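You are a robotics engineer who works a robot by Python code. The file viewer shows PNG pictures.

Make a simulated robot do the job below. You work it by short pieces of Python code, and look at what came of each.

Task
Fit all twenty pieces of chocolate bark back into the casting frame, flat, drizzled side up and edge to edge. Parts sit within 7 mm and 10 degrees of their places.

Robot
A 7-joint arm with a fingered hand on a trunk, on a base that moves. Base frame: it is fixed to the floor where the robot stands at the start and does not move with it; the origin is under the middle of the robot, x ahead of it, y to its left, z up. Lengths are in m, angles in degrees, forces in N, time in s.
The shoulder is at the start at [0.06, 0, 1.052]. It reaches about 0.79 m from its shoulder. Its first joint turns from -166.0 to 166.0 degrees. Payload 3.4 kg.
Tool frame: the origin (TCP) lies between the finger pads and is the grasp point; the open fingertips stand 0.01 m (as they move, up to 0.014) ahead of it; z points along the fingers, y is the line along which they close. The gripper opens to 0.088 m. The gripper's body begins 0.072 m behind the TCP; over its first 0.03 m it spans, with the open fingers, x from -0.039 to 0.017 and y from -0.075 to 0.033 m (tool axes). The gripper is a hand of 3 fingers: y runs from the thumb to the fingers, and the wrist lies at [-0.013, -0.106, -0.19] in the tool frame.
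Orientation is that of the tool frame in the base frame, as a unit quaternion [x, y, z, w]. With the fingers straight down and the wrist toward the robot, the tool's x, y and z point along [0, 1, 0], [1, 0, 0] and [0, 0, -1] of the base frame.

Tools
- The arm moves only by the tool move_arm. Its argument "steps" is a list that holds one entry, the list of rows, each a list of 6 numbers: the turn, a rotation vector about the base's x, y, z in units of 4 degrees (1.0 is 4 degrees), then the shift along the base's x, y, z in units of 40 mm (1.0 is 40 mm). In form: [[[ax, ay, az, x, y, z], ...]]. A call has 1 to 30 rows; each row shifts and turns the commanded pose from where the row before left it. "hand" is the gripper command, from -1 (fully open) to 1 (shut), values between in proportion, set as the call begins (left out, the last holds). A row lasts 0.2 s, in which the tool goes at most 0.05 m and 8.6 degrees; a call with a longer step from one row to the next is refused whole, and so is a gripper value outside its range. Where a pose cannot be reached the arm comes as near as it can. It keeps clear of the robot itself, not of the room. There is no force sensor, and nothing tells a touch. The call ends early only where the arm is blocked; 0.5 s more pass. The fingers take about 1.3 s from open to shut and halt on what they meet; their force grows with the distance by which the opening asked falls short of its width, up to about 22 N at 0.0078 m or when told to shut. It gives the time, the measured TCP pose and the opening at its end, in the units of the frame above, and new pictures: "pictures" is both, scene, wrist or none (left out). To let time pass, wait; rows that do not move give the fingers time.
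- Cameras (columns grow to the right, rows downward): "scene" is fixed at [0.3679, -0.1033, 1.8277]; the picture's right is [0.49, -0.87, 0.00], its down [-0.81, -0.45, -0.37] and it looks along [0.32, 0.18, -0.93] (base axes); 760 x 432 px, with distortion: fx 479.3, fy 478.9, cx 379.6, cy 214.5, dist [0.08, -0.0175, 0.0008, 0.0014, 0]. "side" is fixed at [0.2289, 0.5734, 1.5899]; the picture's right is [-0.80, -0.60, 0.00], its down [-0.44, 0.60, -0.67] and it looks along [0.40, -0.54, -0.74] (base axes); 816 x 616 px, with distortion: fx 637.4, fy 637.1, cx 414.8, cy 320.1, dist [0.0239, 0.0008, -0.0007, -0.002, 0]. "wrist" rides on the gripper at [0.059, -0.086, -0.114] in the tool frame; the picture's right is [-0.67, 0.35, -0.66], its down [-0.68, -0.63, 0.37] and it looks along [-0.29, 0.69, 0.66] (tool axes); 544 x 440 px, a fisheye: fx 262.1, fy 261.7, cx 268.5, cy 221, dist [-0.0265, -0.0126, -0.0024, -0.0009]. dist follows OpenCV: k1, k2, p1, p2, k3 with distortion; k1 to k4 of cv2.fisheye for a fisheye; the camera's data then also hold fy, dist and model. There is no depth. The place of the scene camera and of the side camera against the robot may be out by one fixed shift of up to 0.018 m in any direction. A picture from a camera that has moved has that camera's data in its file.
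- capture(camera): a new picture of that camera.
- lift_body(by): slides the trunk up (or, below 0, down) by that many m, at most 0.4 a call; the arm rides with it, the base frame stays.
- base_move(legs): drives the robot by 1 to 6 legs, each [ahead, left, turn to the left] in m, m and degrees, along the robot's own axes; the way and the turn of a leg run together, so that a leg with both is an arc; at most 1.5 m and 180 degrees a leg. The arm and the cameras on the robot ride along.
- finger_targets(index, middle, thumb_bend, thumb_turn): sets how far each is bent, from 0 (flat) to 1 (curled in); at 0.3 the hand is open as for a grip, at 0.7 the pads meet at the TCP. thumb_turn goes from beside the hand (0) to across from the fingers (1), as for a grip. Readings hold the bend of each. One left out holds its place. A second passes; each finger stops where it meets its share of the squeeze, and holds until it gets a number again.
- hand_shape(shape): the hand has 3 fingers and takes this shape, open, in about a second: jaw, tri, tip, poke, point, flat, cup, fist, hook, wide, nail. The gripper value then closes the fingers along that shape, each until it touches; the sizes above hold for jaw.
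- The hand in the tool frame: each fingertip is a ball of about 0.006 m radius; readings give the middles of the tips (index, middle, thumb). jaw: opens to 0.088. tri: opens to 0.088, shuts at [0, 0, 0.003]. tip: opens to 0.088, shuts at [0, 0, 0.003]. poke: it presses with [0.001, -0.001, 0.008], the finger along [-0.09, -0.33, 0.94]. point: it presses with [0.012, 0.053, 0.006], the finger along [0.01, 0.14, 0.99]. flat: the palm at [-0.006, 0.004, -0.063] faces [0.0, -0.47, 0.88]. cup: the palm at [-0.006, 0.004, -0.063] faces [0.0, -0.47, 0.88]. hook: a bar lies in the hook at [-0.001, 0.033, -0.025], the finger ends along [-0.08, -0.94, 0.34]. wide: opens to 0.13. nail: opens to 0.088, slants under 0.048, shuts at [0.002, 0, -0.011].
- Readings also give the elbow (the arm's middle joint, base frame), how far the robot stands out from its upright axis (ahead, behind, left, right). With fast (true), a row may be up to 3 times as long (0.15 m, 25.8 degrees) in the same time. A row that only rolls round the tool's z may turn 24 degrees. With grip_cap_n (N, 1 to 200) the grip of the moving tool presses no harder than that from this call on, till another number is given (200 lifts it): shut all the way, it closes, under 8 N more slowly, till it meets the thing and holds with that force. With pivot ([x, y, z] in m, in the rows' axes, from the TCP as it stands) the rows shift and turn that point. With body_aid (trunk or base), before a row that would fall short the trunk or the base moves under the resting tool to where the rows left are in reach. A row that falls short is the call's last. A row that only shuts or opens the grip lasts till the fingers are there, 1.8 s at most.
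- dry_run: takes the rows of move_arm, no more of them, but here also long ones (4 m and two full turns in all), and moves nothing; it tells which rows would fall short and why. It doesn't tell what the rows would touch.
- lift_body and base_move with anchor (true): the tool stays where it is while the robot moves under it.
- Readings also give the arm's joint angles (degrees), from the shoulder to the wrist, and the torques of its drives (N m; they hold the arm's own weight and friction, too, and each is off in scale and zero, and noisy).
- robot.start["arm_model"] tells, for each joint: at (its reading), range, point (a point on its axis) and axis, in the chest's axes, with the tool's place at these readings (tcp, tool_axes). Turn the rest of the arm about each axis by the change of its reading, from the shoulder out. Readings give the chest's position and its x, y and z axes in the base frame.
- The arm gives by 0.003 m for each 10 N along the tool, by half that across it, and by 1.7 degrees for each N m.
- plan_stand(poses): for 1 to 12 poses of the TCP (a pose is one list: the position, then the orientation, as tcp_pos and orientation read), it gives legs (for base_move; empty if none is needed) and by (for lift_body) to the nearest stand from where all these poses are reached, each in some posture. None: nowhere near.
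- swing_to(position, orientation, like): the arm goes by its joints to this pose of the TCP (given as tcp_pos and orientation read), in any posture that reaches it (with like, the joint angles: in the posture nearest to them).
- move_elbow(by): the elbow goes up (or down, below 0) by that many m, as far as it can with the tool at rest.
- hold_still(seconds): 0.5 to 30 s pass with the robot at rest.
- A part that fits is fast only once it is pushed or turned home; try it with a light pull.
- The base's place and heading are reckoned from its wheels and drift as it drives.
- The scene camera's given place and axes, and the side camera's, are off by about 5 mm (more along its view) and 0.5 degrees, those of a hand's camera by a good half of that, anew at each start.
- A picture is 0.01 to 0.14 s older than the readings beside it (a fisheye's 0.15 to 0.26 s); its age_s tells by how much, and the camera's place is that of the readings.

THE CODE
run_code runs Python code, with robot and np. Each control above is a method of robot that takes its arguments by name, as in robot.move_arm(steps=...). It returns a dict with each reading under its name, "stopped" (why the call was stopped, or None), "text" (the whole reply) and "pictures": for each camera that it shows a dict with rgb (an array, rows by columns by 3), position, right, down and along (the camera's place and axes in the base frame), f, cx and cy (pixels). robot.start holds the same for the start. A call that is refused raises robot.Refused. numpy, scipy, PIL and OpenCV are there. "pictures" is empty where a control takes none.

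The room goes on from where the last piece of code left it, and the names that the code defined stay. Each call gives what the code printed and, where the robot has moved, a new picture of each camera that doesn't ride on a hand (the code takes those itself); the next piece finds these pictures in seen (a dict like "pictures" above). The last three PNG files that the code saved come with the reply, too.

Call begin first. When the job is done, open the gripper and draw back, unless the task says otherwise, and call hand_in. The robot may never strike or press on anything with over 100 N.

Request:
begin()

```text
The code runs in /workdir/runs/start0.
time_s: 0.0
tcp_pos: [0.3364, -0.2075, 1.0904]
orientation: [0.707, 0.707, 0.0, 0.0]
opening: 0.0874
shape: jaw
bend: [0.3, 0.3, 0.3, 0.97]
fingertips: [[0.0045, 0.0483, 0.002], [-0.0097, 0.051, 0.0034], [0.0001, -0.0498, 0.0007]]
joint angles: [-7.7, -24.3, -47.2, 116.9, 7.6, 51.4, -44.7]
joint torques: [0.02, -0.62, 1.75, -4.78, 0.21, -0.27, 0.02]
elbow: [-0.0202, -0.0353, 1.2995]
trunk travel left (down, up): [-0.525, 0.065]
robot x, y, heading: [-0.0007, 0.0001, 0.1]
stands out: [0.4, 0.245, 0.239, 0.271]
chest position: [-0.0, 0.0013, 1.0518]
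chest axes: [[1.0, 0.0, 0.0008], [0.0, 1.0, -0.0002], [-0.0008, 0.0002, 1.0]]
at 0 s; pictures: scene, side
```

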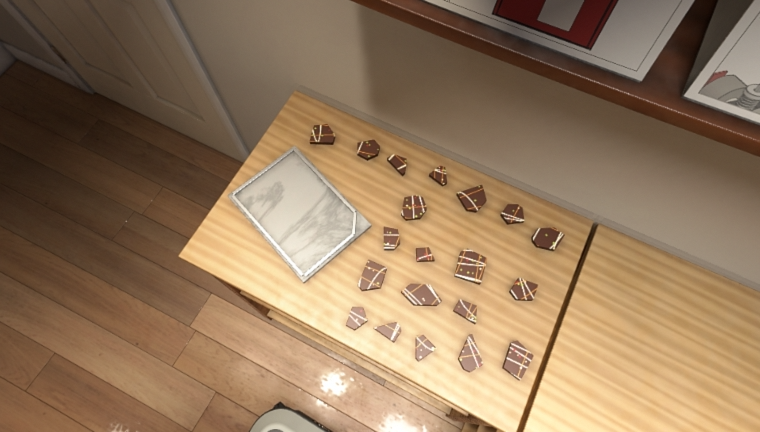

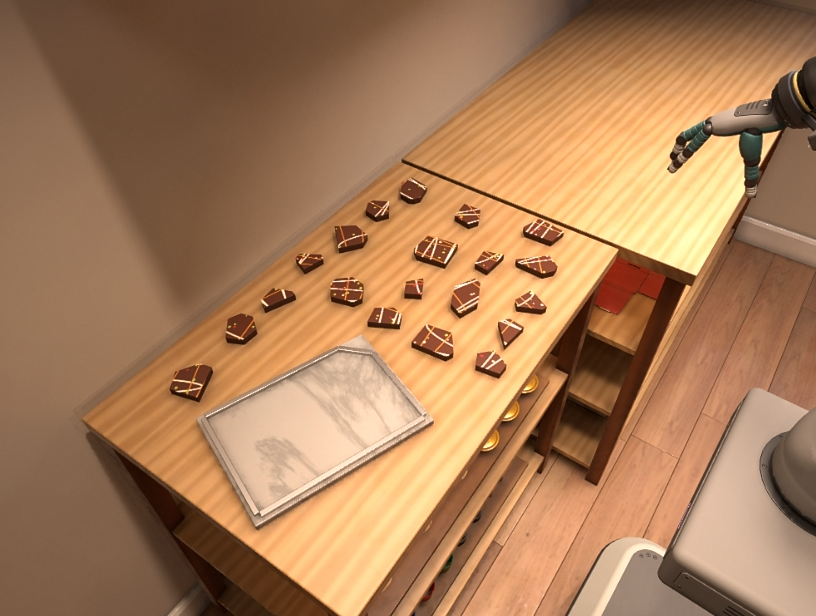

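```python
import cv2, json, time
from PIL import Image
print(robot.start.keys())
for k,v in robot.start['pictures'].items():
    print(k, {a:(b if a!='rgb' else b.shape) for a,b in v.items()})
print(robot.start['arm_model'])
w=robot.capture(camera='wrist')
print(w.keys())
print({a:(b if a!='rgb' else b.shape) for a,b in w['pictures']['wrist'].items()})
Image.fromarray(w['pictures']['wrist']['rgb']).save('w.png')
sc=robot.start['pictures']['scene']['rgb']; sd=robot.start['pictures']['side']['rgb']
Image.fromarray(cv2.resize(sc[80:420,170:610],None,fx=3.5,fy=3.5,interpolation=cv2.INTER_CUBIC)).save('a.png')
Image.fromarray(cv2.resize(sd[150:550,140:620],None,fx=3.2,fy=3.2,interpolation=cv2.INTER_CUBIC)).save('b.png')
```

```text
dict_keys(['stopped', 'text', 'time_s', 'tcp_pos', 'orientation', 'opening', 'shape', 'bend', 'fingertips', 'joint angles', 'joint torques', 'elbow', 'trunk travel left (down, up)', 'robot x, y, heading', 'stands out', 'chest position', 'chest axes', 'pictures', 'arm_model'])
scene {'position': array([ 0.3679, -0.1033,  1.8277]), 'right': array([ 0.4851, -0.8744,  0.    ]), 'down': array([-0.8139, -0.4515, -0.3656]), 'along': array([ 0.3197,  0.1774, -0.9308]), 'f': 479.3, 'cx': 379.6, 'cy': 214.5, 'fy': 478.9, 'dist': array([ 0.08  , -0.0175,  0.0008,  0.0014,  0.    ]), 'model': 'radial', 'age_s': 0.082, 'rgb': (432, 760, 3)}
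wrist {'position': array([ 0.252 , -0.1468,  1.2027]), 'right': array([ 0.3502, -0.6702,  0.6543]), 'down': array([-0.6293, -0.6858, -0.3656]), 'along': array([ 0.6938, -0.2838, -0.6619]), 'f': 262.1, 'cx': 268.5, 'cy': 221.0, 'fy': 261.7, 'dist': array([-0.0265, -0.0126, -0.0024, -0.0009]), 'model': 'fisheye', 'age_s': 0.215, 'rgb': (440, 544, 3)}
side {'position': array([0.2289, 0.5734, 1.5899]), 'right': array([-0.8021, -0.5973,  0.    ]), 'down': array([-0.4432,  0.5951, -0.6704]), 'along': array([ 0.4004, -0.5377, -0.742 ]), 'f': 637.4, 'cx': 414.8, 'cy': 320.1, 'fy': 637.1, 'dist': array([ 0.0239,  0.0008, -0.0007, -0.002 ,  0.    ]), 'model': 'radial', 'age_s': 0.097, 'rgb': (616, 816, 3)}
{'at': [-7.72, -24.27, -47.21, 116.94, 7.63, 51.41, -44.71], 'range': [[-164.0, 164.0], [-84.0, 118.0], [-147.0, 147.0], [2.0, 147.0], [-164.0, 164.0], [-115.0, 115.0], [-172.0, 172.0]], 'point': [[0.0607, -0.0002, -0.1532], [0.0608, -0.0002, 0.0003], [0.0291, -0.0046, 0.0715], [-0.0206, -0.0367, 0.2473], [0.0595, -0.103, 0.2631], [0.2325, -0.2189, 0.2283], [0.2746, -0.2189, 0.1723]], 'axis': [[-0.0008, 0.0002, -1.0], [-0.1344, 0.9909, 0.0003], [-0.4067, -0.0554, 0.9119], [0.5718, 0.763, 0.3014], [0.8194, -0.549, -0.1648], [0.5615, 0.7109, 0.4235], [0.6012, 0.0012, -0.7991]], 'slides': [False, False, False, False, False, False, False], 'tcp': [0.3383, -0.206, 0.0384], 'tool_axes': [[-0.0009, 1.0, 0.0007], [1.0, 0.0009, -0.0008], [-0.0008, 0.0007, -1.0]]}
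dict_keys(['stopped', 'text', 'taken', 'pictures'])
{'position': array([ 0.252 , -0.1468,  1.2027]), 'right': array([ 0.3502, -0.6702,  0.6543]), 'down': array([-0.6293, -0.6858, -0.3656]), 'along': array([ 0.6938, -0.2838, -0.6619]), 'f': 262.1, 'cx': 268.5, 'cy': 221.0, 'fy': 261.7, 'dist': array([-0.0265, -0.0126, -0.0024, -0.0009]), 'model': 'fisheye', 'age_s': 0.215, 'rgb': (440, 544, 3)}
at 0 s; pictures: w.png, a.png, b.png
```

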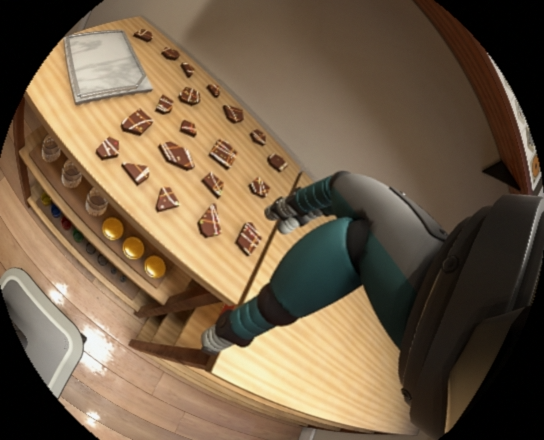

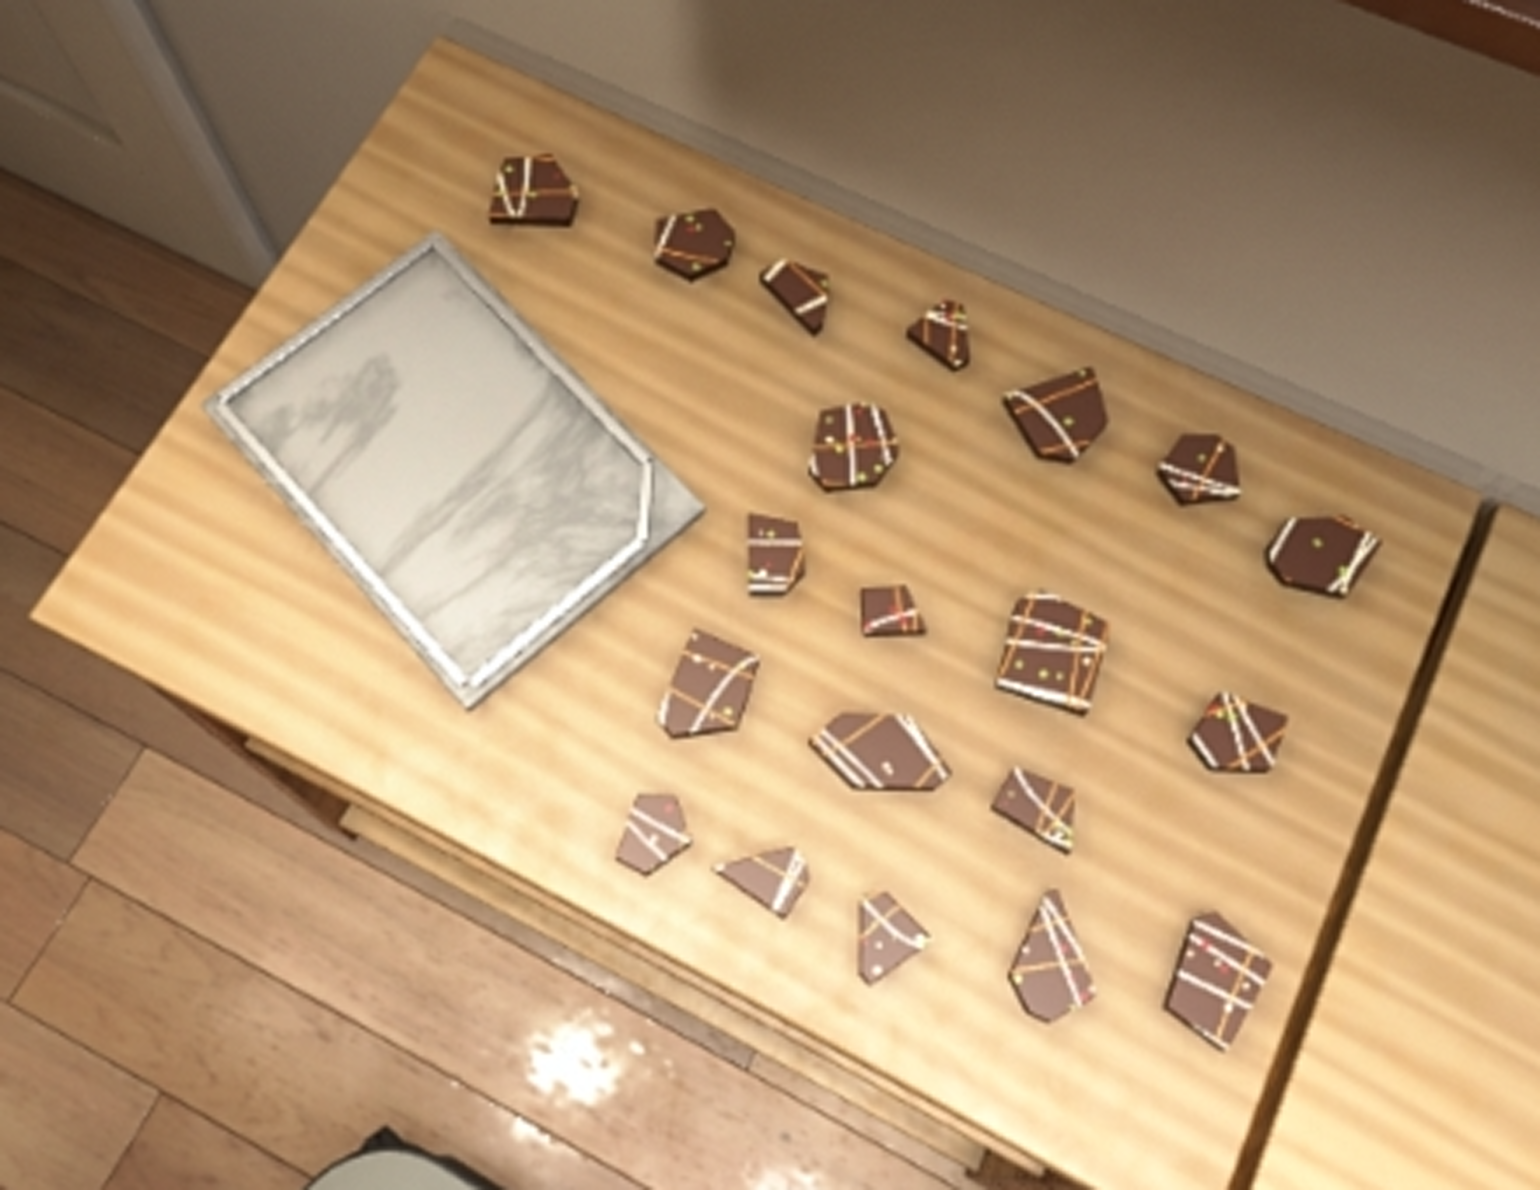

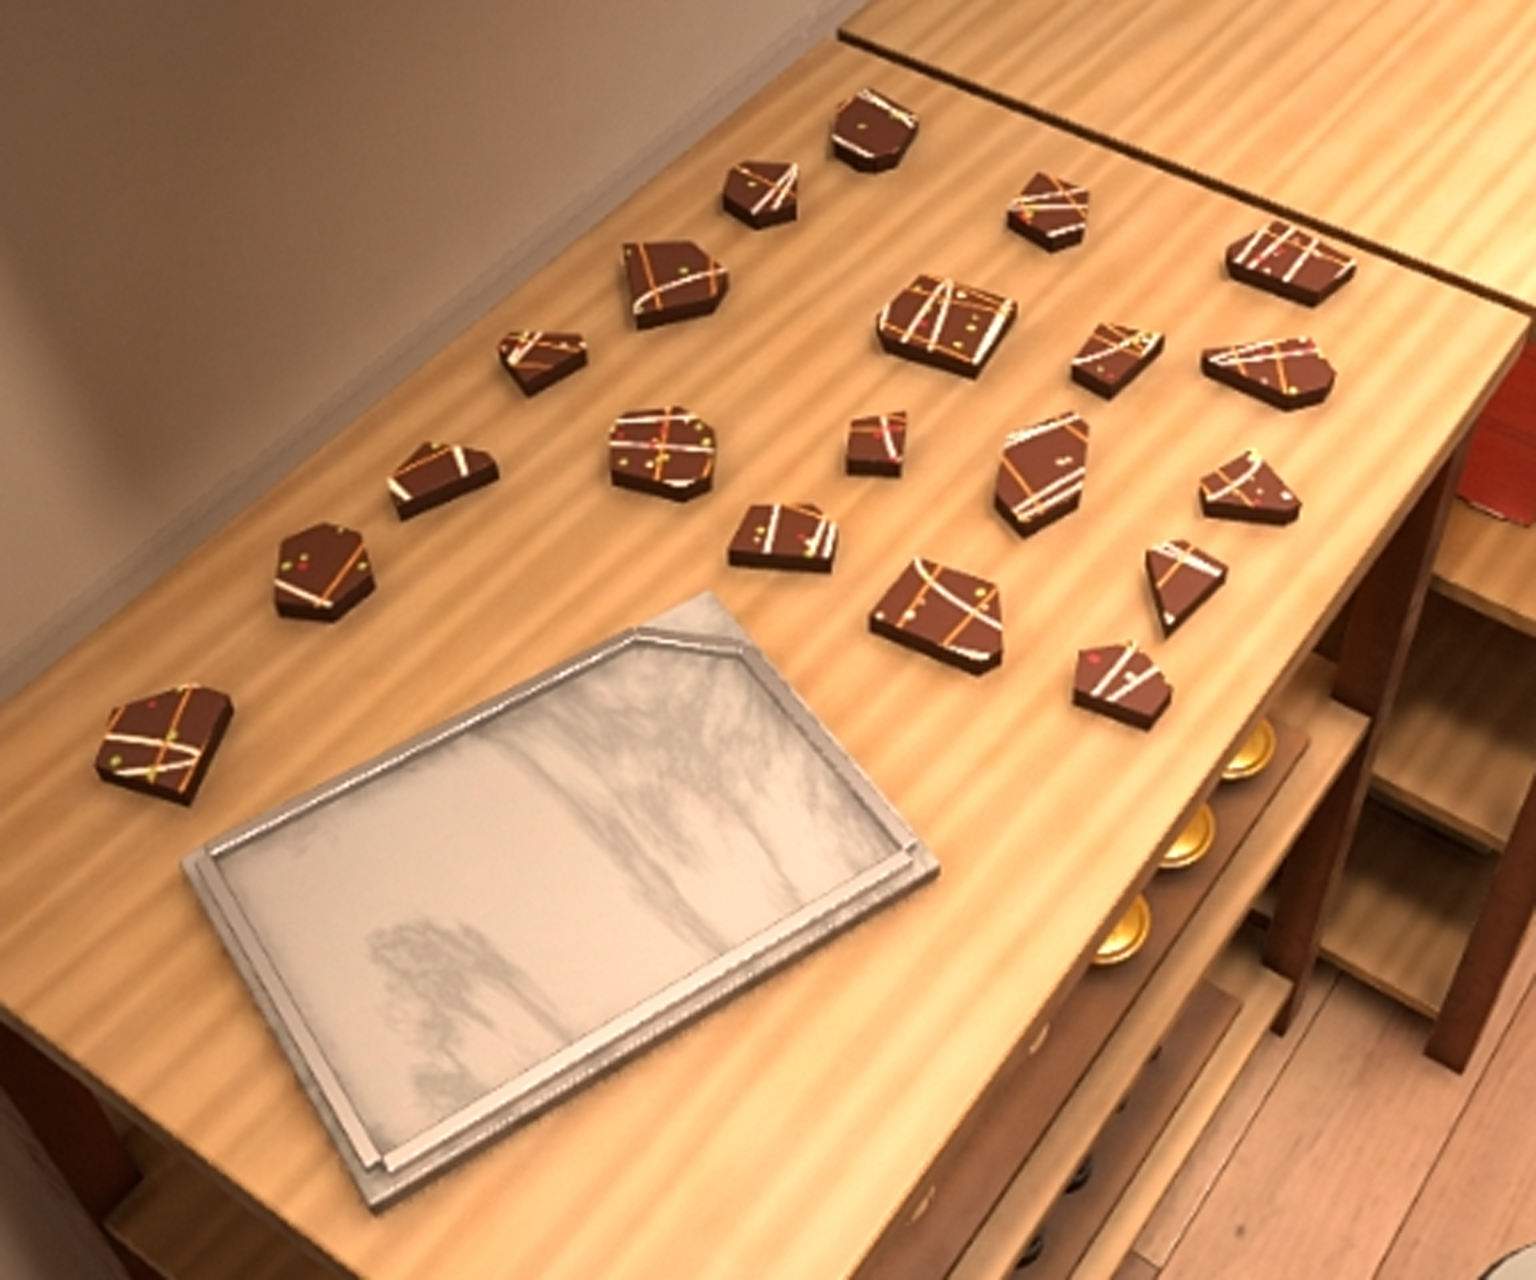

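```python
lib = r'''
import numpy as np, cv2, pickle, os
from PIL import Image
from scipy.spatial.transform import Rotation as Rot
def camR(c):
    R=np.array([c['right'],c['down'],c['along']],float)
    U,_,Vt=np.linalg.svd(R); return U@Vt
def proj(c,P):
    P=np.asarray(P,float); sh=P.shape[:-1]
    X=(P.reshape(-1,3)-c['position'])@camR(c).T
    d=c['dist']
    if c['model']=='fisheye':
        r=np.hypot(X[:,0],X[:,1]); th=np.arctan2(r,X[:,2]); t2=th*th
        td=th*(1+t2*(d[0]+t2*(d[1]+t2*(d[2]+t2*d[3]))))
        s=td/np.maximum(r,1e-12); x=X[:,0]*s; y=X[:,1]*s
    else:
        a=X[:,0]/X[:,2]; b=X[:,1]/X[:,2]; r2=a*a+b*b
        k=1+d[0]*r2+d[1]*r2*r2+d[4]*r2**3
        x=a*k+2*d[2]*a*b+d[3]*(r2+2*a*a); y=b*k+d[2]*(r2+2*b*b)+2*d[3]*a*b
    return np.stack([c['f']*x+c['cx'],c['fy']*y+c['cy']],-1).reshape(sh+(2,))
def rays(c,uv):
    uv=np.asarray(uv,float); sh=uv.shape[:-1]; uv=uv.reshape(-1,2)
    x=(uv[:,0]-c['cx'])/c['f']; y=(uv[:,1]-c['cy'])/c['fy']; d=c['dist']
    if c['model']=='fisheye':
        td=np.hypot(x,y); th=td.copy()
        for i in range(15):
            t2=th*th; th=td/(1+t2*(d[0]+t2*(d[1]+t2*(d[2]+t2*d[3]))))
        s=np.sin(th)/np.maximum(td,1e-12); D=np.stack([x*s,y*s,np.cos(th)],-1)
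    else:
        a=x.copy(); b=y.copy()
        for i in range(15):
            r2=a*a+b*b; k=1+d[0]*r2+d[1]*r2*r2+d[4]*r2**3
            a,b=(x-2*d[2]*a*b-d[3]*(r2+2*a*a))/k,(y-d[2]*(r2+2*b*b)-2*d[3]*a*b)/k
        D=np.stack([a,b,np.ones_like(a)],-1); D/=np.linalg.norm(D,axis=1)[:,None]
    return (D@camR(c)).reshape(sh+(3,))
def onz(c,uv,z):
    D=rays(c,uv); t=(z-c['position'][2])/D[...,2]
    return c['position']+D*t[...,None]
def tri(obs):
    A=np.zeros((3,3)); b=np.zeros(3)
    for c,uv in obs:
        d=rays(c,uv); M=np.eye(3)-np.outer(d,d); A+=M; b+=M@c['position']
    P=np.linalg.solve(A,b)
    return P,[float(np.linalg.norm(np.cross(P-c['position'],rays(c,uv)))) for c,uv in obs]
def ortho(c,z,x0,x1,y0,y1,res,img=None):
    # picture: right = -y , up = +x
    xs=x1-(np.arange(int(round((x1-x0)/res)))+0.5)*res; ys=y1-(np.arange(int(round((y1-y0)/res)))+0.5)*res
    X,Y=np.meshgrid(xs,ys,indexing='ij'); P=np.stack([X,Y,np.full_like(X,z)],-1)
    uv=proj(c,P).astype(np.float32)
    return cv2.remap(c['rgb'] if img is None else img,uv[...,0],uv[...,1],cv2.INTER_CUBIC)
def save(n,a): Image.fromarray(np.clip(a,0,255).astype(np.uint8)).save(n)
'''
open('lib.py','w').write(lib); exec(lib)
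S0=robot.start['pictures']['scene']; D0=robot.start['pictures']['side']; W0=robot.start['pictures']['wrist']
def a2(u,v): return [170+(u+0.5)/3.5-0.5,80+(v+0.5)/3.5-0.5]
def b2(u,v): return [140+(u+0.5)/3.2-0.5,150+(v+0.5)/3.2-0.5]
for nm,a,b in [('slab far-right',a2(705,510),b2(706,592)),('slab near-right',a2(470,708),b2(940,870)),('slab near-left',a2(203,405),b2(372,1203)),('slab far-left',a2(437,233),b2(181,864)),
   ('table near-left',a2(30,615),[358,616]),('table far-left',a2(443,37),[83,421]),('table far right',a2(1482,500),b2(836,40)),('piece tip',a2(714,869),b2(1168,625)),('piece',a2(1093,367),b2(622,243))]:
    print(nm,tri([(S0,a),(D0,b)]))
```

```text
slab far-right (array([0.6865583 , 0.09427654, 0.82387624]), [0.005914973155048311, 0.005914973155048262])
slab near-right (array([0.50332811, 0.15572319, 0.82094859]), [0.003142482448952435, 0.003142482448952373])
slab near-left (array([0.58972468, 0.41385188, 0.8250722 ]), [0.003938867392395126, 0.003938867392395128])
slab far-left (array([0.77285482, 0.35325879, 0.82135005]), [0.004719109205906409, 0.004719109205906245])
table near-left (array([0.42106665, 0.42065301, 0.82583614]), [0.0012623278180775742, 0.0012623278180774768])
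table far-left (array([0.91861609, 0.44552123, 0.80011313]), [0.0030865642538651862, 0.0030865642538651576])
table far right (array([ 0.93544459, -0.33326173,  0.81203852]), [0.004498201527661539, 0.0044982015276616265])
piece tip (array([ 0.49223296, -0.02155248,  0.82741652]), [0.004625846236209093, 0.00462584623620927])
piece (array([ 0.89571191, -0.07960415,  0.82697749]), [0.005515557539553674, 0.0055155575395534825])
at 0 s; pictures: none, as the robot has not moved
```

```python
o1=ortho(S0,0.828,0.40,0.96,-0.36,0.46,0.0006)
o2=ortho(D0,0.828,0.40,0.96,-0.36,0.46,0.0006)
save('a.png',o1); save('b.png',o2)
# shelf front edge in scene and wrist
for nm,uv in [('e1',[352,0]),('e2',[550,68]),('e3',[759,138])]:
    d=rays(S0,uv); print(nm,[ (np.round(S0['position']+d*(x-S0['position'][0])/d[0],3)) for x in (0.65,0.7,0.75,0.8)])
for uv in [[415,2],[470,80],[505,160]]:
    d=rays(W0,uv); print([ (np.round(W0['position']+d*(x-W0['position'][0])/d[0],3)) for x in (0.65,0.7,0.75,0.8,0.96)])
```

```text
e1 [array([0.65 , 0.081, 1.495]), array([0.7  , 0.114, 1.436]), array([0.75 , 0.147, 1.377]), array([0.8  , 0.18 , 1.318])]
e2 [array([ 0.65 , -0.1  ,  1.512]), array([ 0.7  , -0.1  ,  1.456]), array([ 0.75 , -0.099,  1.401]), array([ 0.8  , -0.099,  1.345])]
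e3 [array([ 0.65 , -0.248,  1.524]), array([ 0.7  , -0.273,  1.47 ]), array([ 0.75 , -0.299,  1.416]), array([ 0.8  , -0.325,  1.362])]
[array([ 0.65 , -0.133,  1.309]), array([ 0.7  , -0.131,  1.323]), array([ 0.75 , -0.129,  1.336]), array([ 0.8  , -0.128,  1.349]), array([ 0.96 , -0.122,  1.392])]
[array([ 0.65, -0.27,  1.31]), array([ 0.7  , -0.286,  1.323]), array([ 0.75 , -0.301,  1.336]), array([ 0.8  , -0.317,  1.35 ]), array([ 0.96 , -0.367,  1.393])]
[array([ 0.65 , -0.422,  1.314]), array([ 0.7  , -0.456,  1.328]), array([ 0.75 , -0.491,  1.341]), array([ 0.8  , -0.526,  1.355]), array([ 0.96 , -0.636,  1.4  ])]
at 0 s; pictures: a.png, b.png
```

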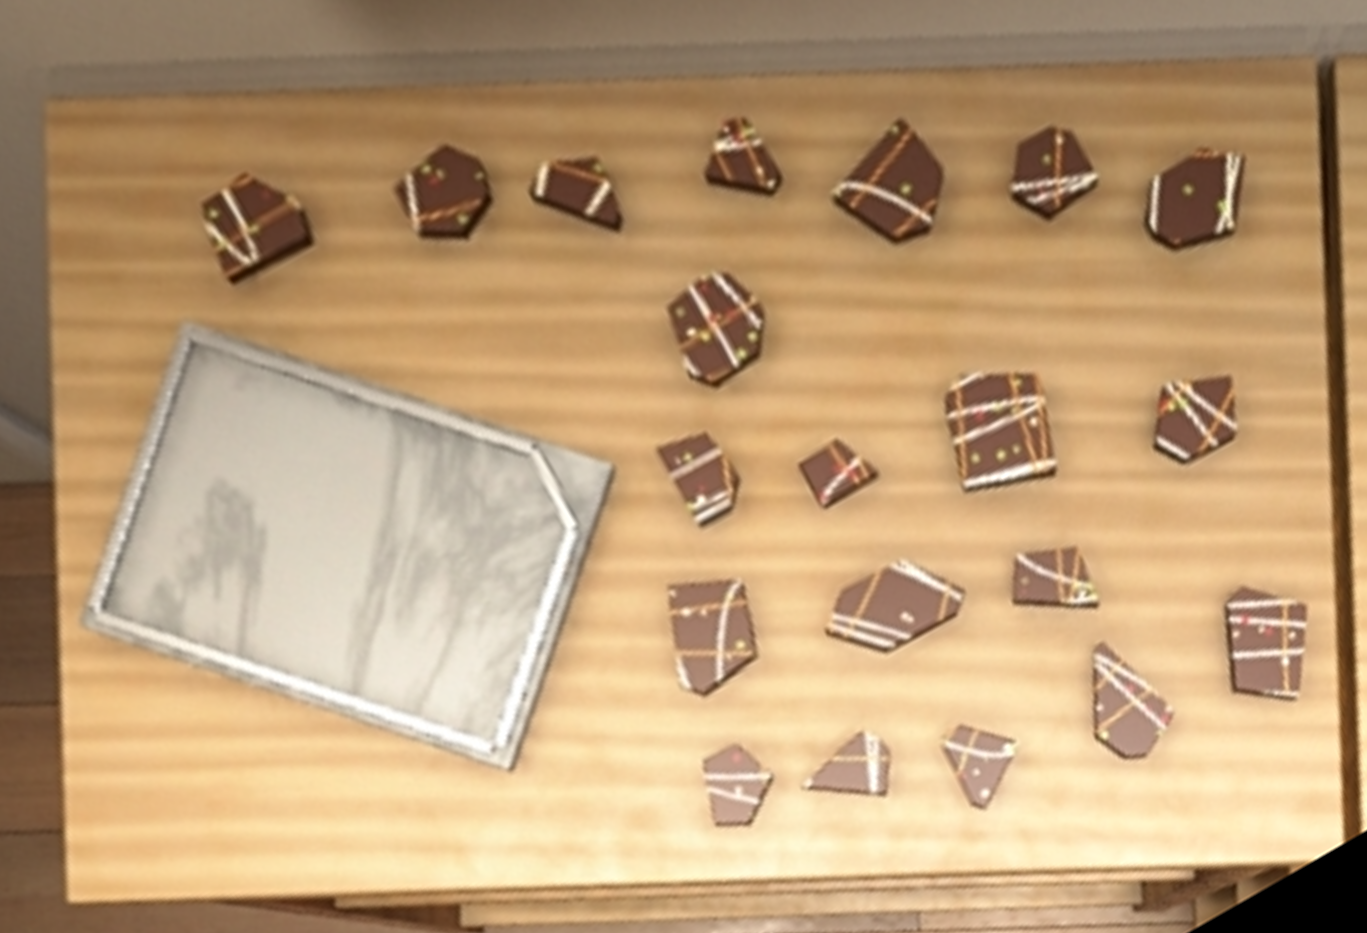

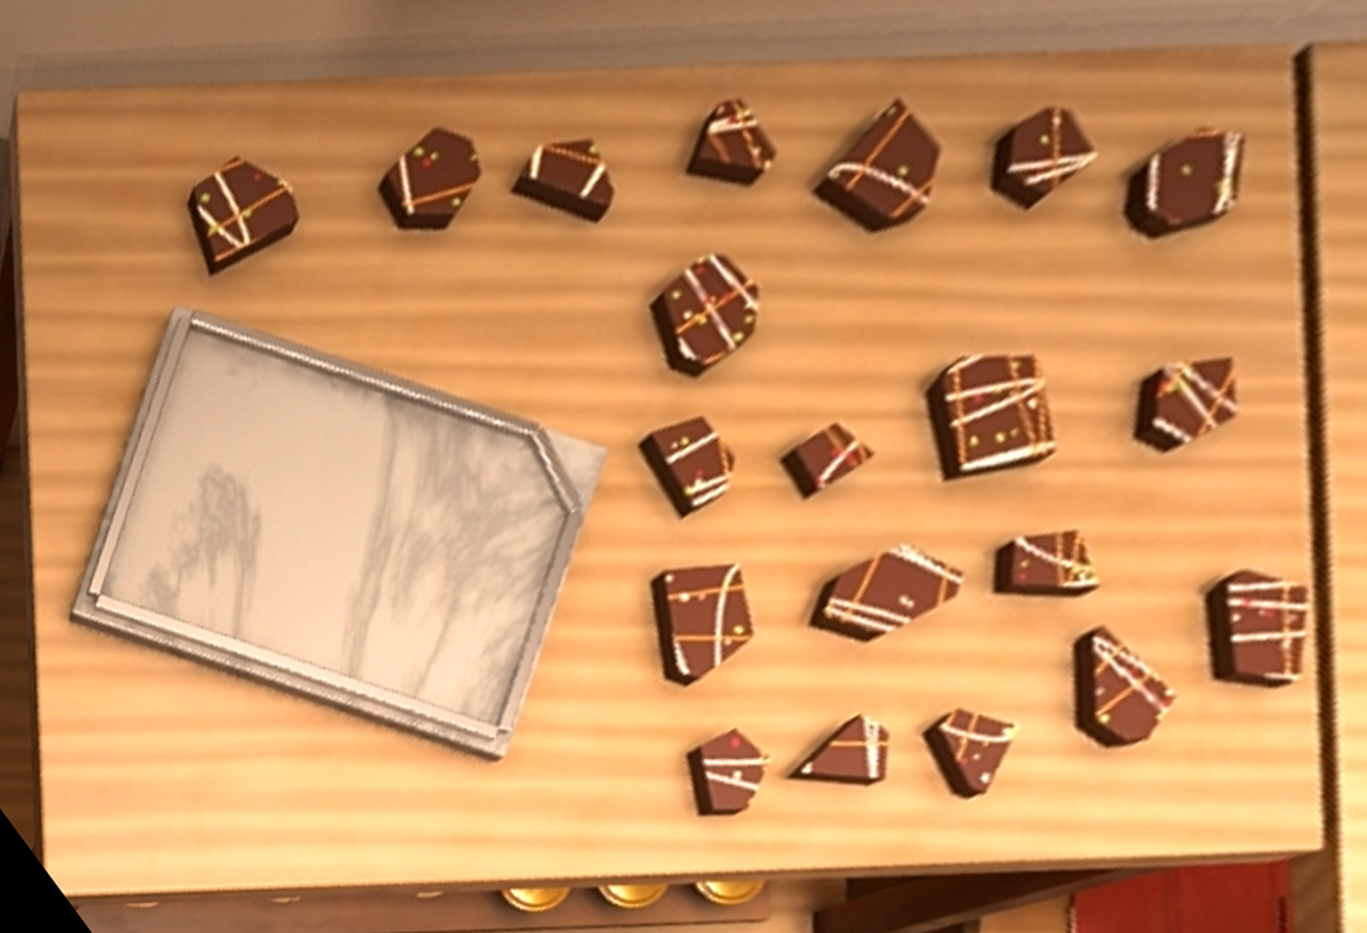

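```python
lib2=r'''
def yawR(psi,tilt=0.0,roll=0.0):
    # psi: direction of tool y (thumb->fingers) in base, deg ; tilt: about tool x ; roll about tool y
    R0=np.array([[0,1,0],[1,0,0],[0,0,-1]],float).T
    return Rot.from_euler('z',psi,degrees=True).as_matrix()@R0@Rot.from_euler('xy',[tilt,roll],degrees=True).as_matrix()
def quat(R): return Rot.from_matrix(R).as_quat()
def pose7(p,R): return [float(v) for v in list(p)+list(quat(R))]
'''
open('lib.py','a').write(lib2); exec(lib2)
AM=robot.start['arm_model']
print(quat(yawR(0)))
for ps in ([pose7([0.86,0,0.82],yawR(0))],[pose7([0.86,0,0.82],yawR(45))],[pose7([0.86,0,0.82],yawR(90))],[pose7([0.72,0.3,0.83],yawR(a)) for a in (-60,0,60,120)],[pose7([0.6,0.25,0.83],yawR(a)) for a in (-90,-45,0,45,90,135,180)]):
    try:
        r=robot.plan_stand(poses=ps); print(r['text'])
    except Exception as e: print(e)
print('base',tri([(S0,[280,403]),(D0,[628,539])]))
for z in (0.1,0.2,0.3,0.4): print(z,onz(S0,[[280,403],[330,431],[250,431]],z).round(3).tolist(), onz(D0,[[628,539],[665,548],[570,615]],z).round(3).tolist())
for z in (0.6,0.7,0.8,0.9): print(z,onz(D0,[[755,389],[660,575]],z).round(3).tolist())
```

```text
[0.70710678 0.70710678 0.         0.        ]
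legs: [[0.15, 0.0, 0.0]]
by: 0.0
legs: None
by: None
legs: None
by: None
legs: [[0.6, 0.75, 0.0], [0.0, 0.0, -15.0]]
by: 0.0
legs: [[0.15, 0.15, 0.0]]
by: 0.0
base (array([0.23922457, 0.0861416 , 0.69510024]), [0.02801306044376591, 0.028013060443765846])
0.1 [[0.214, 0.189, 0.1], [0.223, 0.001, 0.1], [0.1, 0.228, 0.1]] [[0.2, -0.244, 0.1], [0.121, -0.276, 0.1], [0.231, -0.006, 0.1]]
0.2 [[0.223, 0.172, 0.2], [0.231, -0.005, 0.2], [0.115, 0.209, 0.2]] [[0.202, -0.189, 0.2], [0.128, -0.219, 0.2], [0.231, 0.033, 0.2]]
0.3 [[0.232, 0.155, 0.3], [0.24, -0.011, 0.3], [0.131, 0.19, 0.3]] [[0.204, -0.134, 0.3], [0.135, -0.162, 0.3], [0.231, 0.072, 0.3]]
0.4 [[0.241, 0.138, 0.4], [0.248, -0.017, 0.4], [0.146, 0.17, 0.4]] [[0.206, -0.08, 0.4], [0.142, -0.105, 0.4], [0.231, 0.111, 0.4]]
0.6 [[0.139, -0.388, 0.6], [0.147, 0.054, 0.6]]
0.7 [[0.148, -0.291, 0.7], [0.155, 0.106, 0.7]]
0.8 [[0.157, -0.194, 0.8], [0.164, 0.159, 0.8]]
0.9 [[0.166, -0.097, 0.9], [0.172, 0.211, 0.9]]
at 0 s; pictures: scene, side
```

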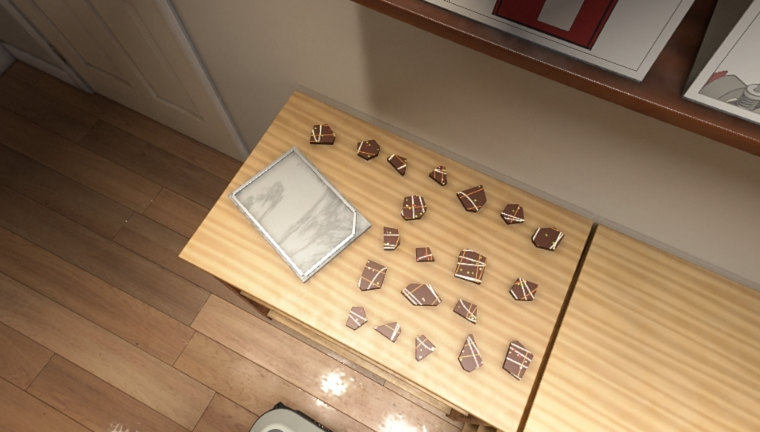

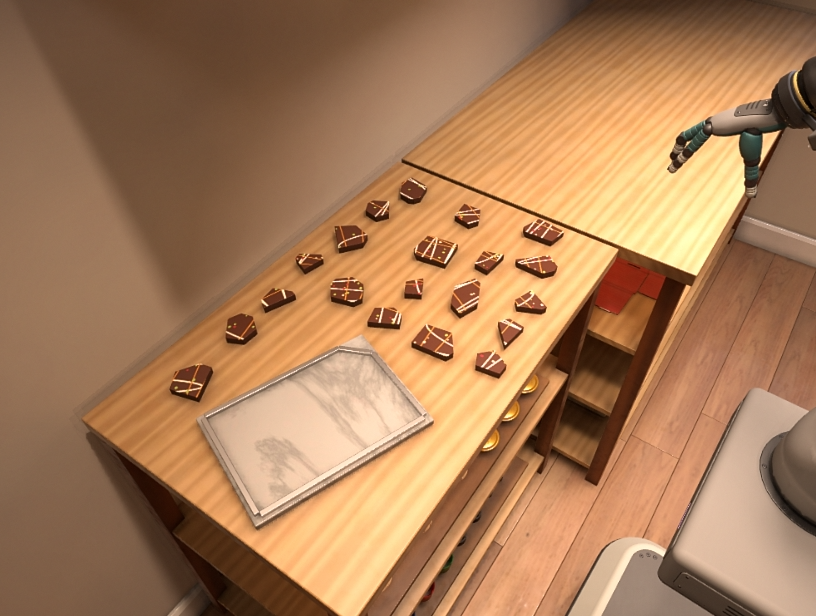

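```python
pickle.dump(AM,open('am.pkl','wb'))
lib3=r'''
AM=pickle.load(open('am.pkl','rb'))
_q0=np.array(AM['at']); _pt=np.array(AM['point']); _ax=np.array(AM['axis']); _ax/=np.linalg.norm(_ax,axis=1)[:,None]
_rng=np.array(AM['range']); _tcp=np.array(AM['tcp']); _R=np.array(AM['tool_axes']).T
def _rod(a,t):
    K=np.array([[0,-a[2],a[1]],[a[2],0,-a[0]],[-a[1],a[0],0]]); return np.eye(3)+np.sin(t)*K+(1-np.cos(t))*K@K
def fk(q,full=False):
    R=np.eye(3); t=np.zeros(3); pts=[]; axs=[]
    for i in range(7):
        pts.append(R@_pt[i]+t); axs.append(R@_ax[i])
        Ri=_rod(_ax[i],np.radians(q[i]-_q0[i])); t=t+R@(_pt[i]-Ri@_pt[i]); R=R@Ri
    p=R@_tcp+t
    if full: return p,R@_R,np.array(pts),np.array(axs)
    return p,R@_R
def ik(p,Rt,q,it=60,margin=3):
    q=np.array(q,float)
    for k in range(it):
        pp,RR,pts,axs=fk(q,True)
        e=np.r_[p-pp,0.3*Rot.from_matrix(Rt@RR.T).as_rotvec()]
        if np.linalg.norm(e)<2e-4: break
        J=np.r_[np.cross(axs,pp-pts).T,0.3*axs.T]
        for _ in range(3):
            dq=J.T@np.linalg.solve(J@J.T+1e-4*np.eye(6),e)
            hit=((q<=_rng[:,0]+margin+1e-6)&(dq<0))|((q>=_rng[:,1]-margin-1e-6)&(dq>0))
            if not hit.any(): break
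            J[:,hit]=0
        dq=np.degrees(dq); m=np.abs(dq).max()
        if m>15: dq*=15/m
        q=np.clip(q+dq,_rng[:,0]+margin,_rng[:,1]-margin)
    return q,np.linalg.norm(e)
'''
open('lib.py','a').write(lib3); exec(lib3)
print(fk(_q0,True))
sh=_pt[1]
for q4 in (2,10,20,30,40,60,90,120,147):
    q=_q0.copy(); q[3]=q4; p,R,pts,axs=fk(q,True); print(q4,np.linalg.norm(pts[5]-sh).round(3), (R.T@(pts[5]-p)).round(3),(R.T@(axs[6])).round(3))
chest=np.array([0.15,0.15,1.052])
for P in ([0.64,0.25,0.83],[0.75,0.34,0.83],[0.6,0.39,0.83],[0.53,0.17,0.83],[0.68,0.13,0.83],[0.83,0.3,0.83],[0.87,0.02,0.83],[0.6,-0.2,0.83]):
    out=[]
    for sgn in (1,-1):
        q,e=ik(np.array(P)-chest,yawR(0),_q0)
        for a in range(0,200*sgn,10*sgn):
            q,e=ik(np.array(P)-chest,yawR(a),q)
            if e<1e-3: out.append(a)
    print(P,sorted(set(out)))
```

```text
(array([ 0.3383, -0.206 ,  0.0384]), array([[-9.e-04,  1.e+00, -8.e-04],
       [ 1.e+00,  9.e-04,  7.e-04],
       [ 7.e-04, -8.e-04, -1.e+00]]), array([[ 6.070e-02, -2.000e-04, -1.532e-01],
       [ 6.080e-02, -2.000e-04,  3.000e-04],
       [ 2.910e-02, -4.600e-03,  7.150e-02],
       [-2.060e-02, -3.670e-02,  2.473e-01],
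       [ 5.950e-02, -1.030e-01,  2.631e-01],
       [ 2.325e-01, -2.189e-01,  2.283e-01],
       [ 2.746e-01, -2.189e-01,  1.723e-01]]), array([[-7.99999728e-04,  1.99999932e-04, -9.99999660e-01],
       [-1.34403611e-01,  9.90926627e-01,  3.00008061e-04],
       [-4.06692749e-01, -5.53990122e-02,  9.11883741e-01],
       [ 5.71809664e-01,  7.63012895e-01,  3.01405094e-01],
       [ 8.19409669e-01, -5.49006478e-01, -1.64801945e-01],
       [ 5.61496263e-01,  7.10895269e-01,  4.23497182e-01],
       [ 6.01198891e-01,  1.19999779e-03, -7.99098526e-01]]))
2 0.572 [-0.013 -0.106 -0.19 ] [0.    0.602 0.799]
10 0.575 [-0.013 -0.106 -0.19 ] [0.    0.602 0.799]
20 0.574 [-0.013 -0.106 -0.19 ] [0.    0.602 0.799]
30 0.569 [-0.013 -0.106 -0.19 ] [0.    0.602 0.799]
40 0.56 [-0.013 -0.106 -0.19 ] [0.    0.602 0.799]
60 0.529 [-0.013 -0.106 -0.19 ] [0.    0.602 0.799]
90 0.454 [-0.013 -0.106 -0.19 ] [0.    0.602 0.799]
120 0.348 [-0.013 -0.106 -0.19 ] [0.    0.602 0.799]
147 0.233 [-0.013 -0.106 -0.19 ] [0.    0.602 0.799]
[0.64, 0.25, 0.83] [-170, -160, -150, -140, -130, -120, -110, -100, -90, -80, -70, -60, -50, -40, -30, -20, -10, 0, 10, 20, 30, 40, 50, 60, 70, 80, 90, 100, 110, 120, 130, 140, 150, 160, 170, 180, 190]
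[0.75, 0.34, 0.83] [-70, -60, -50, -40, -30, -20, -10, 0, 10, 20, 30, 40, 50, 60, 70, 80, 90]
[0.6, 0.39, 0.83] [-140, -130, -120, -110, -100, -90, -80, -70, -60, -50, -40, -30, -20, -10, 0, 10, 20, 30, 40, 50, 60, 70, 80, 90, 100, 110, 120, 130, 140, 150, 160, 170, 180, 190]
[0.53, 0.17, 0.83] [-190, -180, -170, -160, -150, -140, -130, -120, -110, -100, -90, -80, -70, -60, -50, -40, 40, 50, 60, 70, 80, 90, 100, 110, 120, 130, 140, 150, 160, 170, 180, 190]
[0.68, 0.13, 0.83] [-170, -160, -150, -140, -130, -120, -110, -100, -90, -80, -70, -60, -50, -40, -30, -20, -10, 0, 10, 20, 30, 40, 50, 60, 70, 80, 90, 100, 110, 120, 130, 140, 150]
[0.83, 0.3, 0.83] [-40, -30, -20, -10, 0, 10, 20, 30, 40, 50]
[0.87, 0.02, 0.83] [-40, -30, -20, -10, 0]
[0.6, -0.2, 0.83] [-160, -150, -140, -130, -120, -110, -100, -90, -80, -70, -60, -50, -40, -30, -20, -10, 0, 10, 20, 30, 40, 50, 60]
at 0 s; pictures: none, as the robot has not moved
```

```python
lib4=r'''
ST={'r':None}
def upd(r):
    if 'tcp_pos' in r: ST['r']=r
    return r
def cur():
    r=ST['r']; return np.array(r['tcp_pos'],float),Rot.from_quat(r['orientation']).as_matrix()
def yaw_of(R): return float(np.degrees(np.arctan2(R[1,1],R[0,1])))
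def mkrows(p0,R0,p1,R1,step=0.03,astep=6.0):
    rv=np.degrees(Rot.from_matrix(R1@R0.T).as_rotvec()); d=np.asarray(p1,float)-p0
    n=max(1,int(np.ceil(np.linalg.norm(d)/step)),int(np.ceil(np.linalg.norm(rv)/astep)))
    return [[float(v) for v in np.r_[rv/n/4,d/n/0.04]]]*n
def sendrows(rows,**kw):
    r=None
    for i in range(0,len(rows),30):
        r=upd(robot.move_arm(steps=[rows[i:i+30]],**kw))
        if r['stopped']: print('STOPPED',r['stopped'],r['text'][:400]); break
    return r
def goto(p,R=None,step=0.03,astep=6.0,**kw):
    p0,R0=cur(); R=R0 if R is None else R
    r=sendrows(mkrows(p0,R0,p,R,step,astep),**kw)
    return r
def perr(p,R):
    p0,R0=cur(); return ((p0-p)*1000).round(1),np.degrees(Rot.from_matrix(R0@R.T).as_rotvec()).round(2)
def wcap(cam='wrist'):
    return robot.capture(camera=cam)['pictures'][cam]
'''
open('lib.py','a').write(lib4); exec(lib4)
upd(robot.start)
p=np.array([0.48,-0.1,1.0]); R=yawR(0)
print(robot.dry_run(steps=[mkrows(*cur(),p,R)])['text'])
r=goto(p,R); print(r['text']); print(perr(p,R))
r=upd(robot.hold_still(seconds=0.5)); print(perr(p,R))
W1=wcap(); save('w.png',cv2.resize(W1['rgb'],None,fx=2,fy=2,interpolation=cv2.INTER_CUBIC))
save('a.png',ortho(W1,0.828,0.40,0.96,-0.36,0.46,0.0006))
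```

```text
every row is in reach
fingertips at the last pose, as now bent (base frame): [[0.53, -0.093, 0.998], [0.531, -0.107, 0.997], [0.431, -0.098, 0.999]]
time_s: 2.0
tcp_pos: [0.4813, -0.0985, 1.0]
orientation: [0.708, 0.707, 0.0, 0.0]
opening: 0.0874
shape: jaw
bend: [0.3, 0.3, 0.3, 0.97]
fingertips: [[0.0045, 0.0483, 0.002], [-0.0097, 0.051, 0.0034], [0.0001, -0.0498, 0.0007]]
joint angles: [-21.0, 3.4, -41.4, 116.3, 29.8, 29.0, -41.8]
joint torques: [-0.25, -5.05, -0.13, -4.51, 0.2, -0.36, -0.04]
elbow: [0.1077, -0.0066, 1.3083]
joints allow a turn about the tool's z of: [0.0, -130.0]
trunk travel left (down, up): [-0.525, 0.065]
robot x, y, heading: [-0.0007, 0.0001, 0.1]
stands out: [0.545, 0.245, 0.239, 0.236]
chest position: [0.0004, 0.0015, 1.0518]
chest axes: [[1.0, 0.0, 0.0004], [0.0, 1.0, -0.0004], [-0.0004, 0.0004, 1.0]]
(array([1.3, 1.5, 0. ]), array([ 0.  ,  0.  , -0.08]))
(array([1.1, 1.6, 0.1]), array([ 0.  , -0.16,  0.  ]))
at 3 s; pictures: scene, side, w.png, a.png
```

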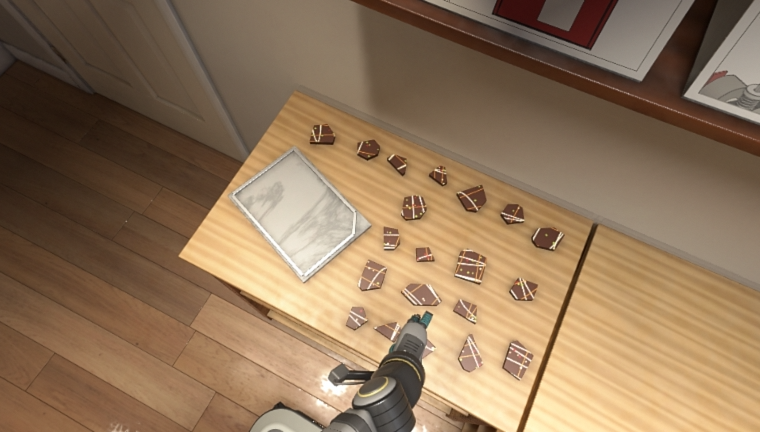

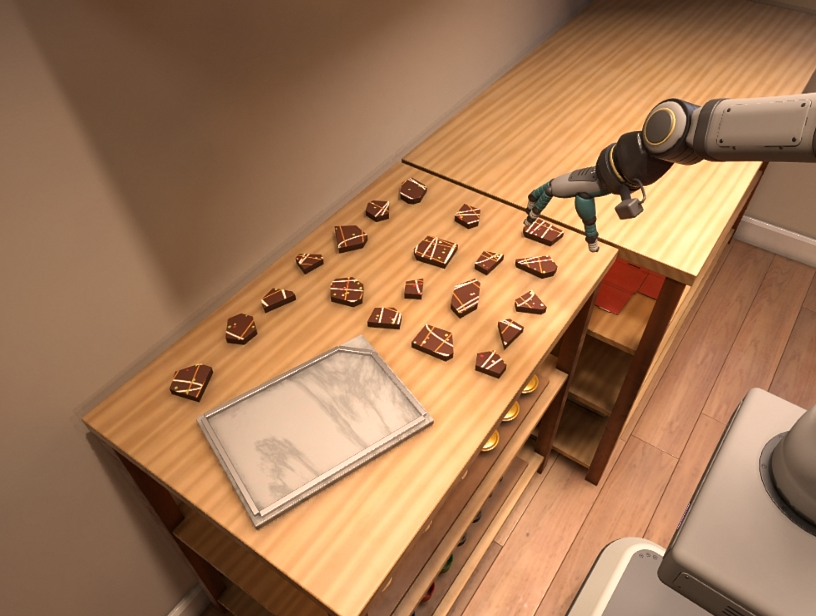

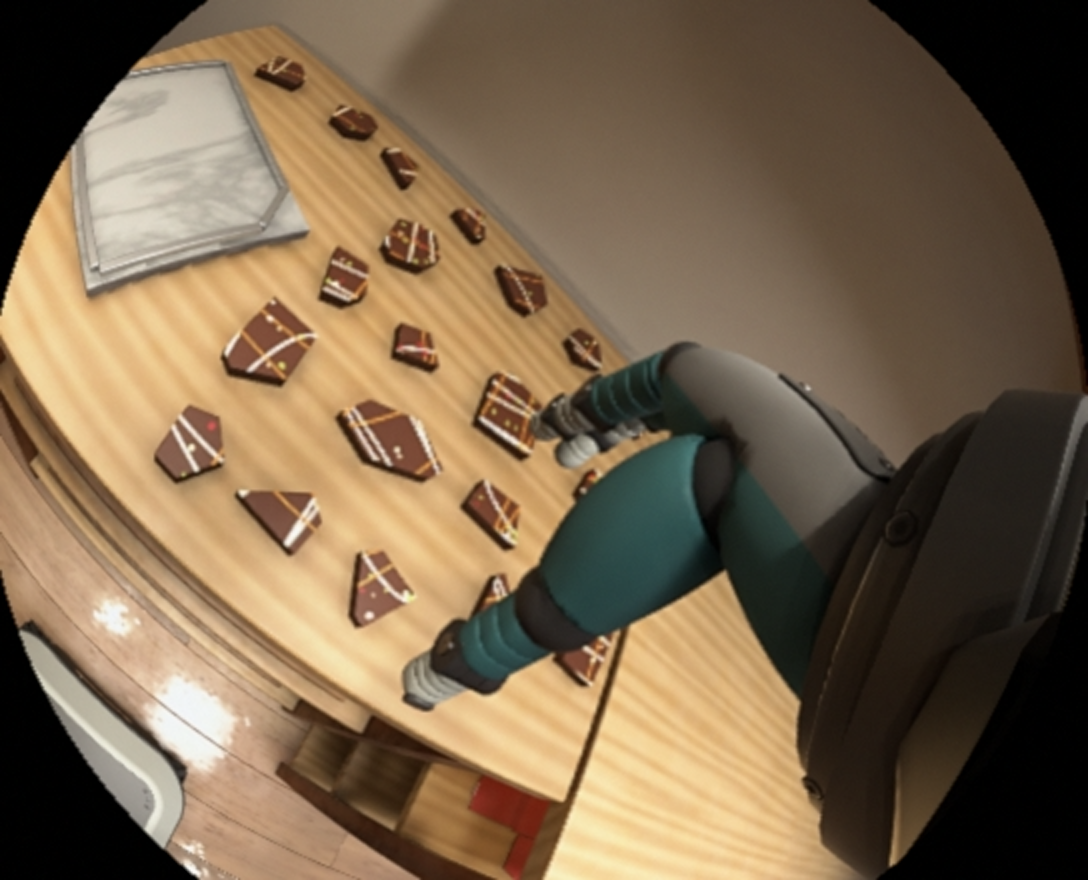

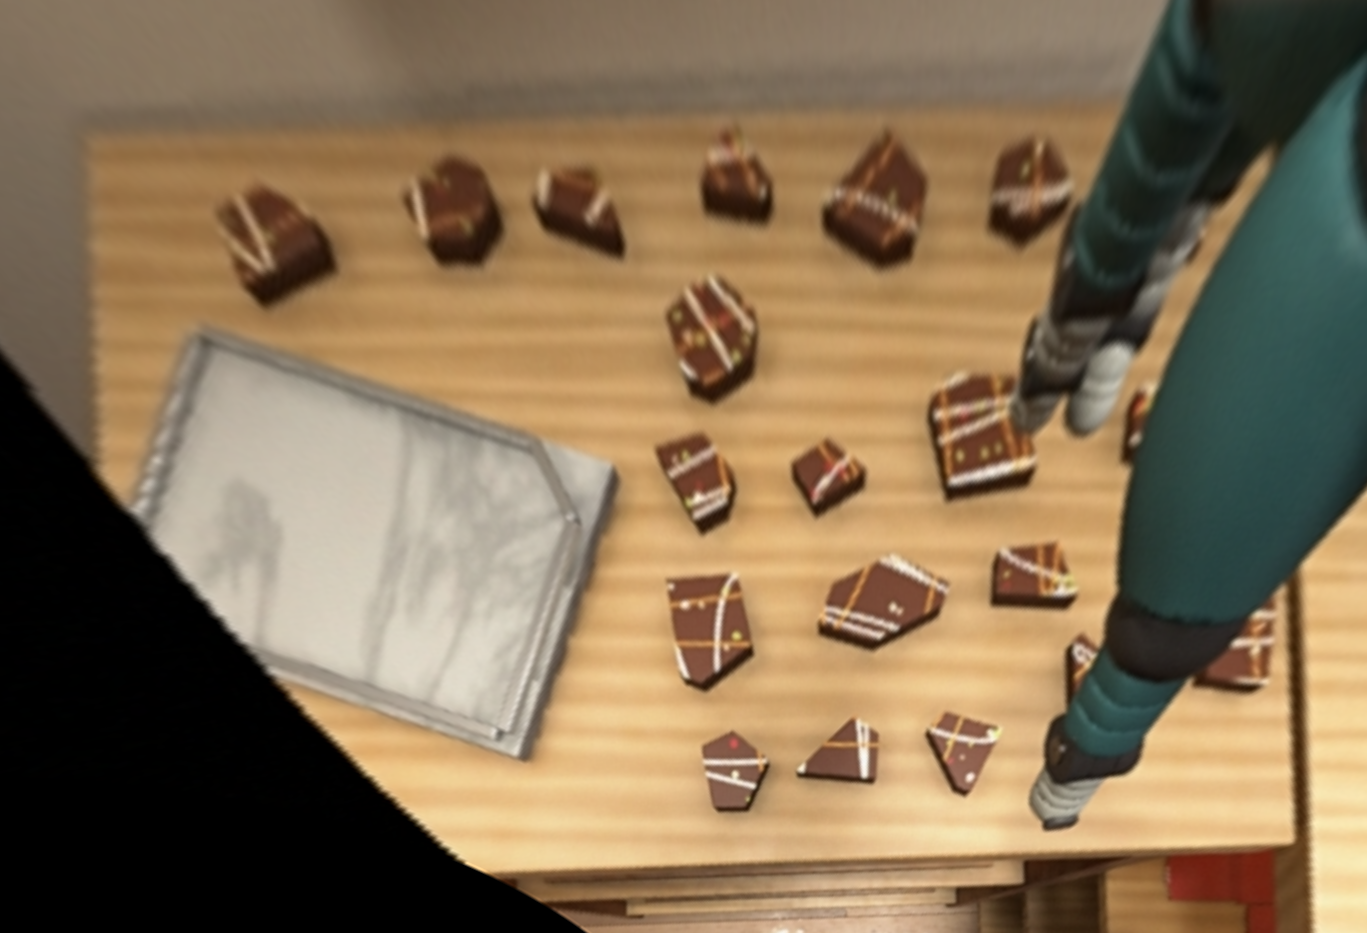

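```python
r=upd(robot.base_move(legs=[[0.16,0.0,0.0]])); print(r['text'])
W2=wcap(); save('w.png',cv2.resize(W2['rgb'],None,fx=2,fy=2,interpolation=cv2.INTER_CUBIC))
save('a.png',ortho(W2,0.815,0.40,0.96,-0.36,0.46,0.0006))
```

```text
time_s: 4.0
tcp_pos: [0.6397, -0.0999, 1.0025]
orientation: [0.708, 0.706, 0.001, 0.0]
opening: 0.0874
shape: jaw
bend: [0.3, 0.3, 0.3, 0.97]
fingertips: [[0.0045, 0.0483, 0.002], [-0.0097, 0.051, 0.0034], [0.0001, -0.0498, 0.0007]]
joint angles: [-21.0, 3.3, -41.3, 116.4, 29.8, 28.9, -41.9]
joint torques: [-0.08, -4.64, -0.29, -4.63, 0.2, -0.39, -0.03]
elbow: [0.2679, -0.0087, 1.3101]
trunk travel left (down, up): [-0.525, 0.065]
robot x, y, heading: [0.1614, -0.0008, -0.0]
stands out: [0.544, 0.259, 0.239, 0.238]
chest position: [0.1595, -0.0007, 1.0514]
chest axes: [[1.0, -0.0026, 0.0013], [0.0026, 1.0, -0.0004], [-0.0013, 0.0004, 1.0]]
at 4 s; pictures: scene, side, w.png, a.png
```

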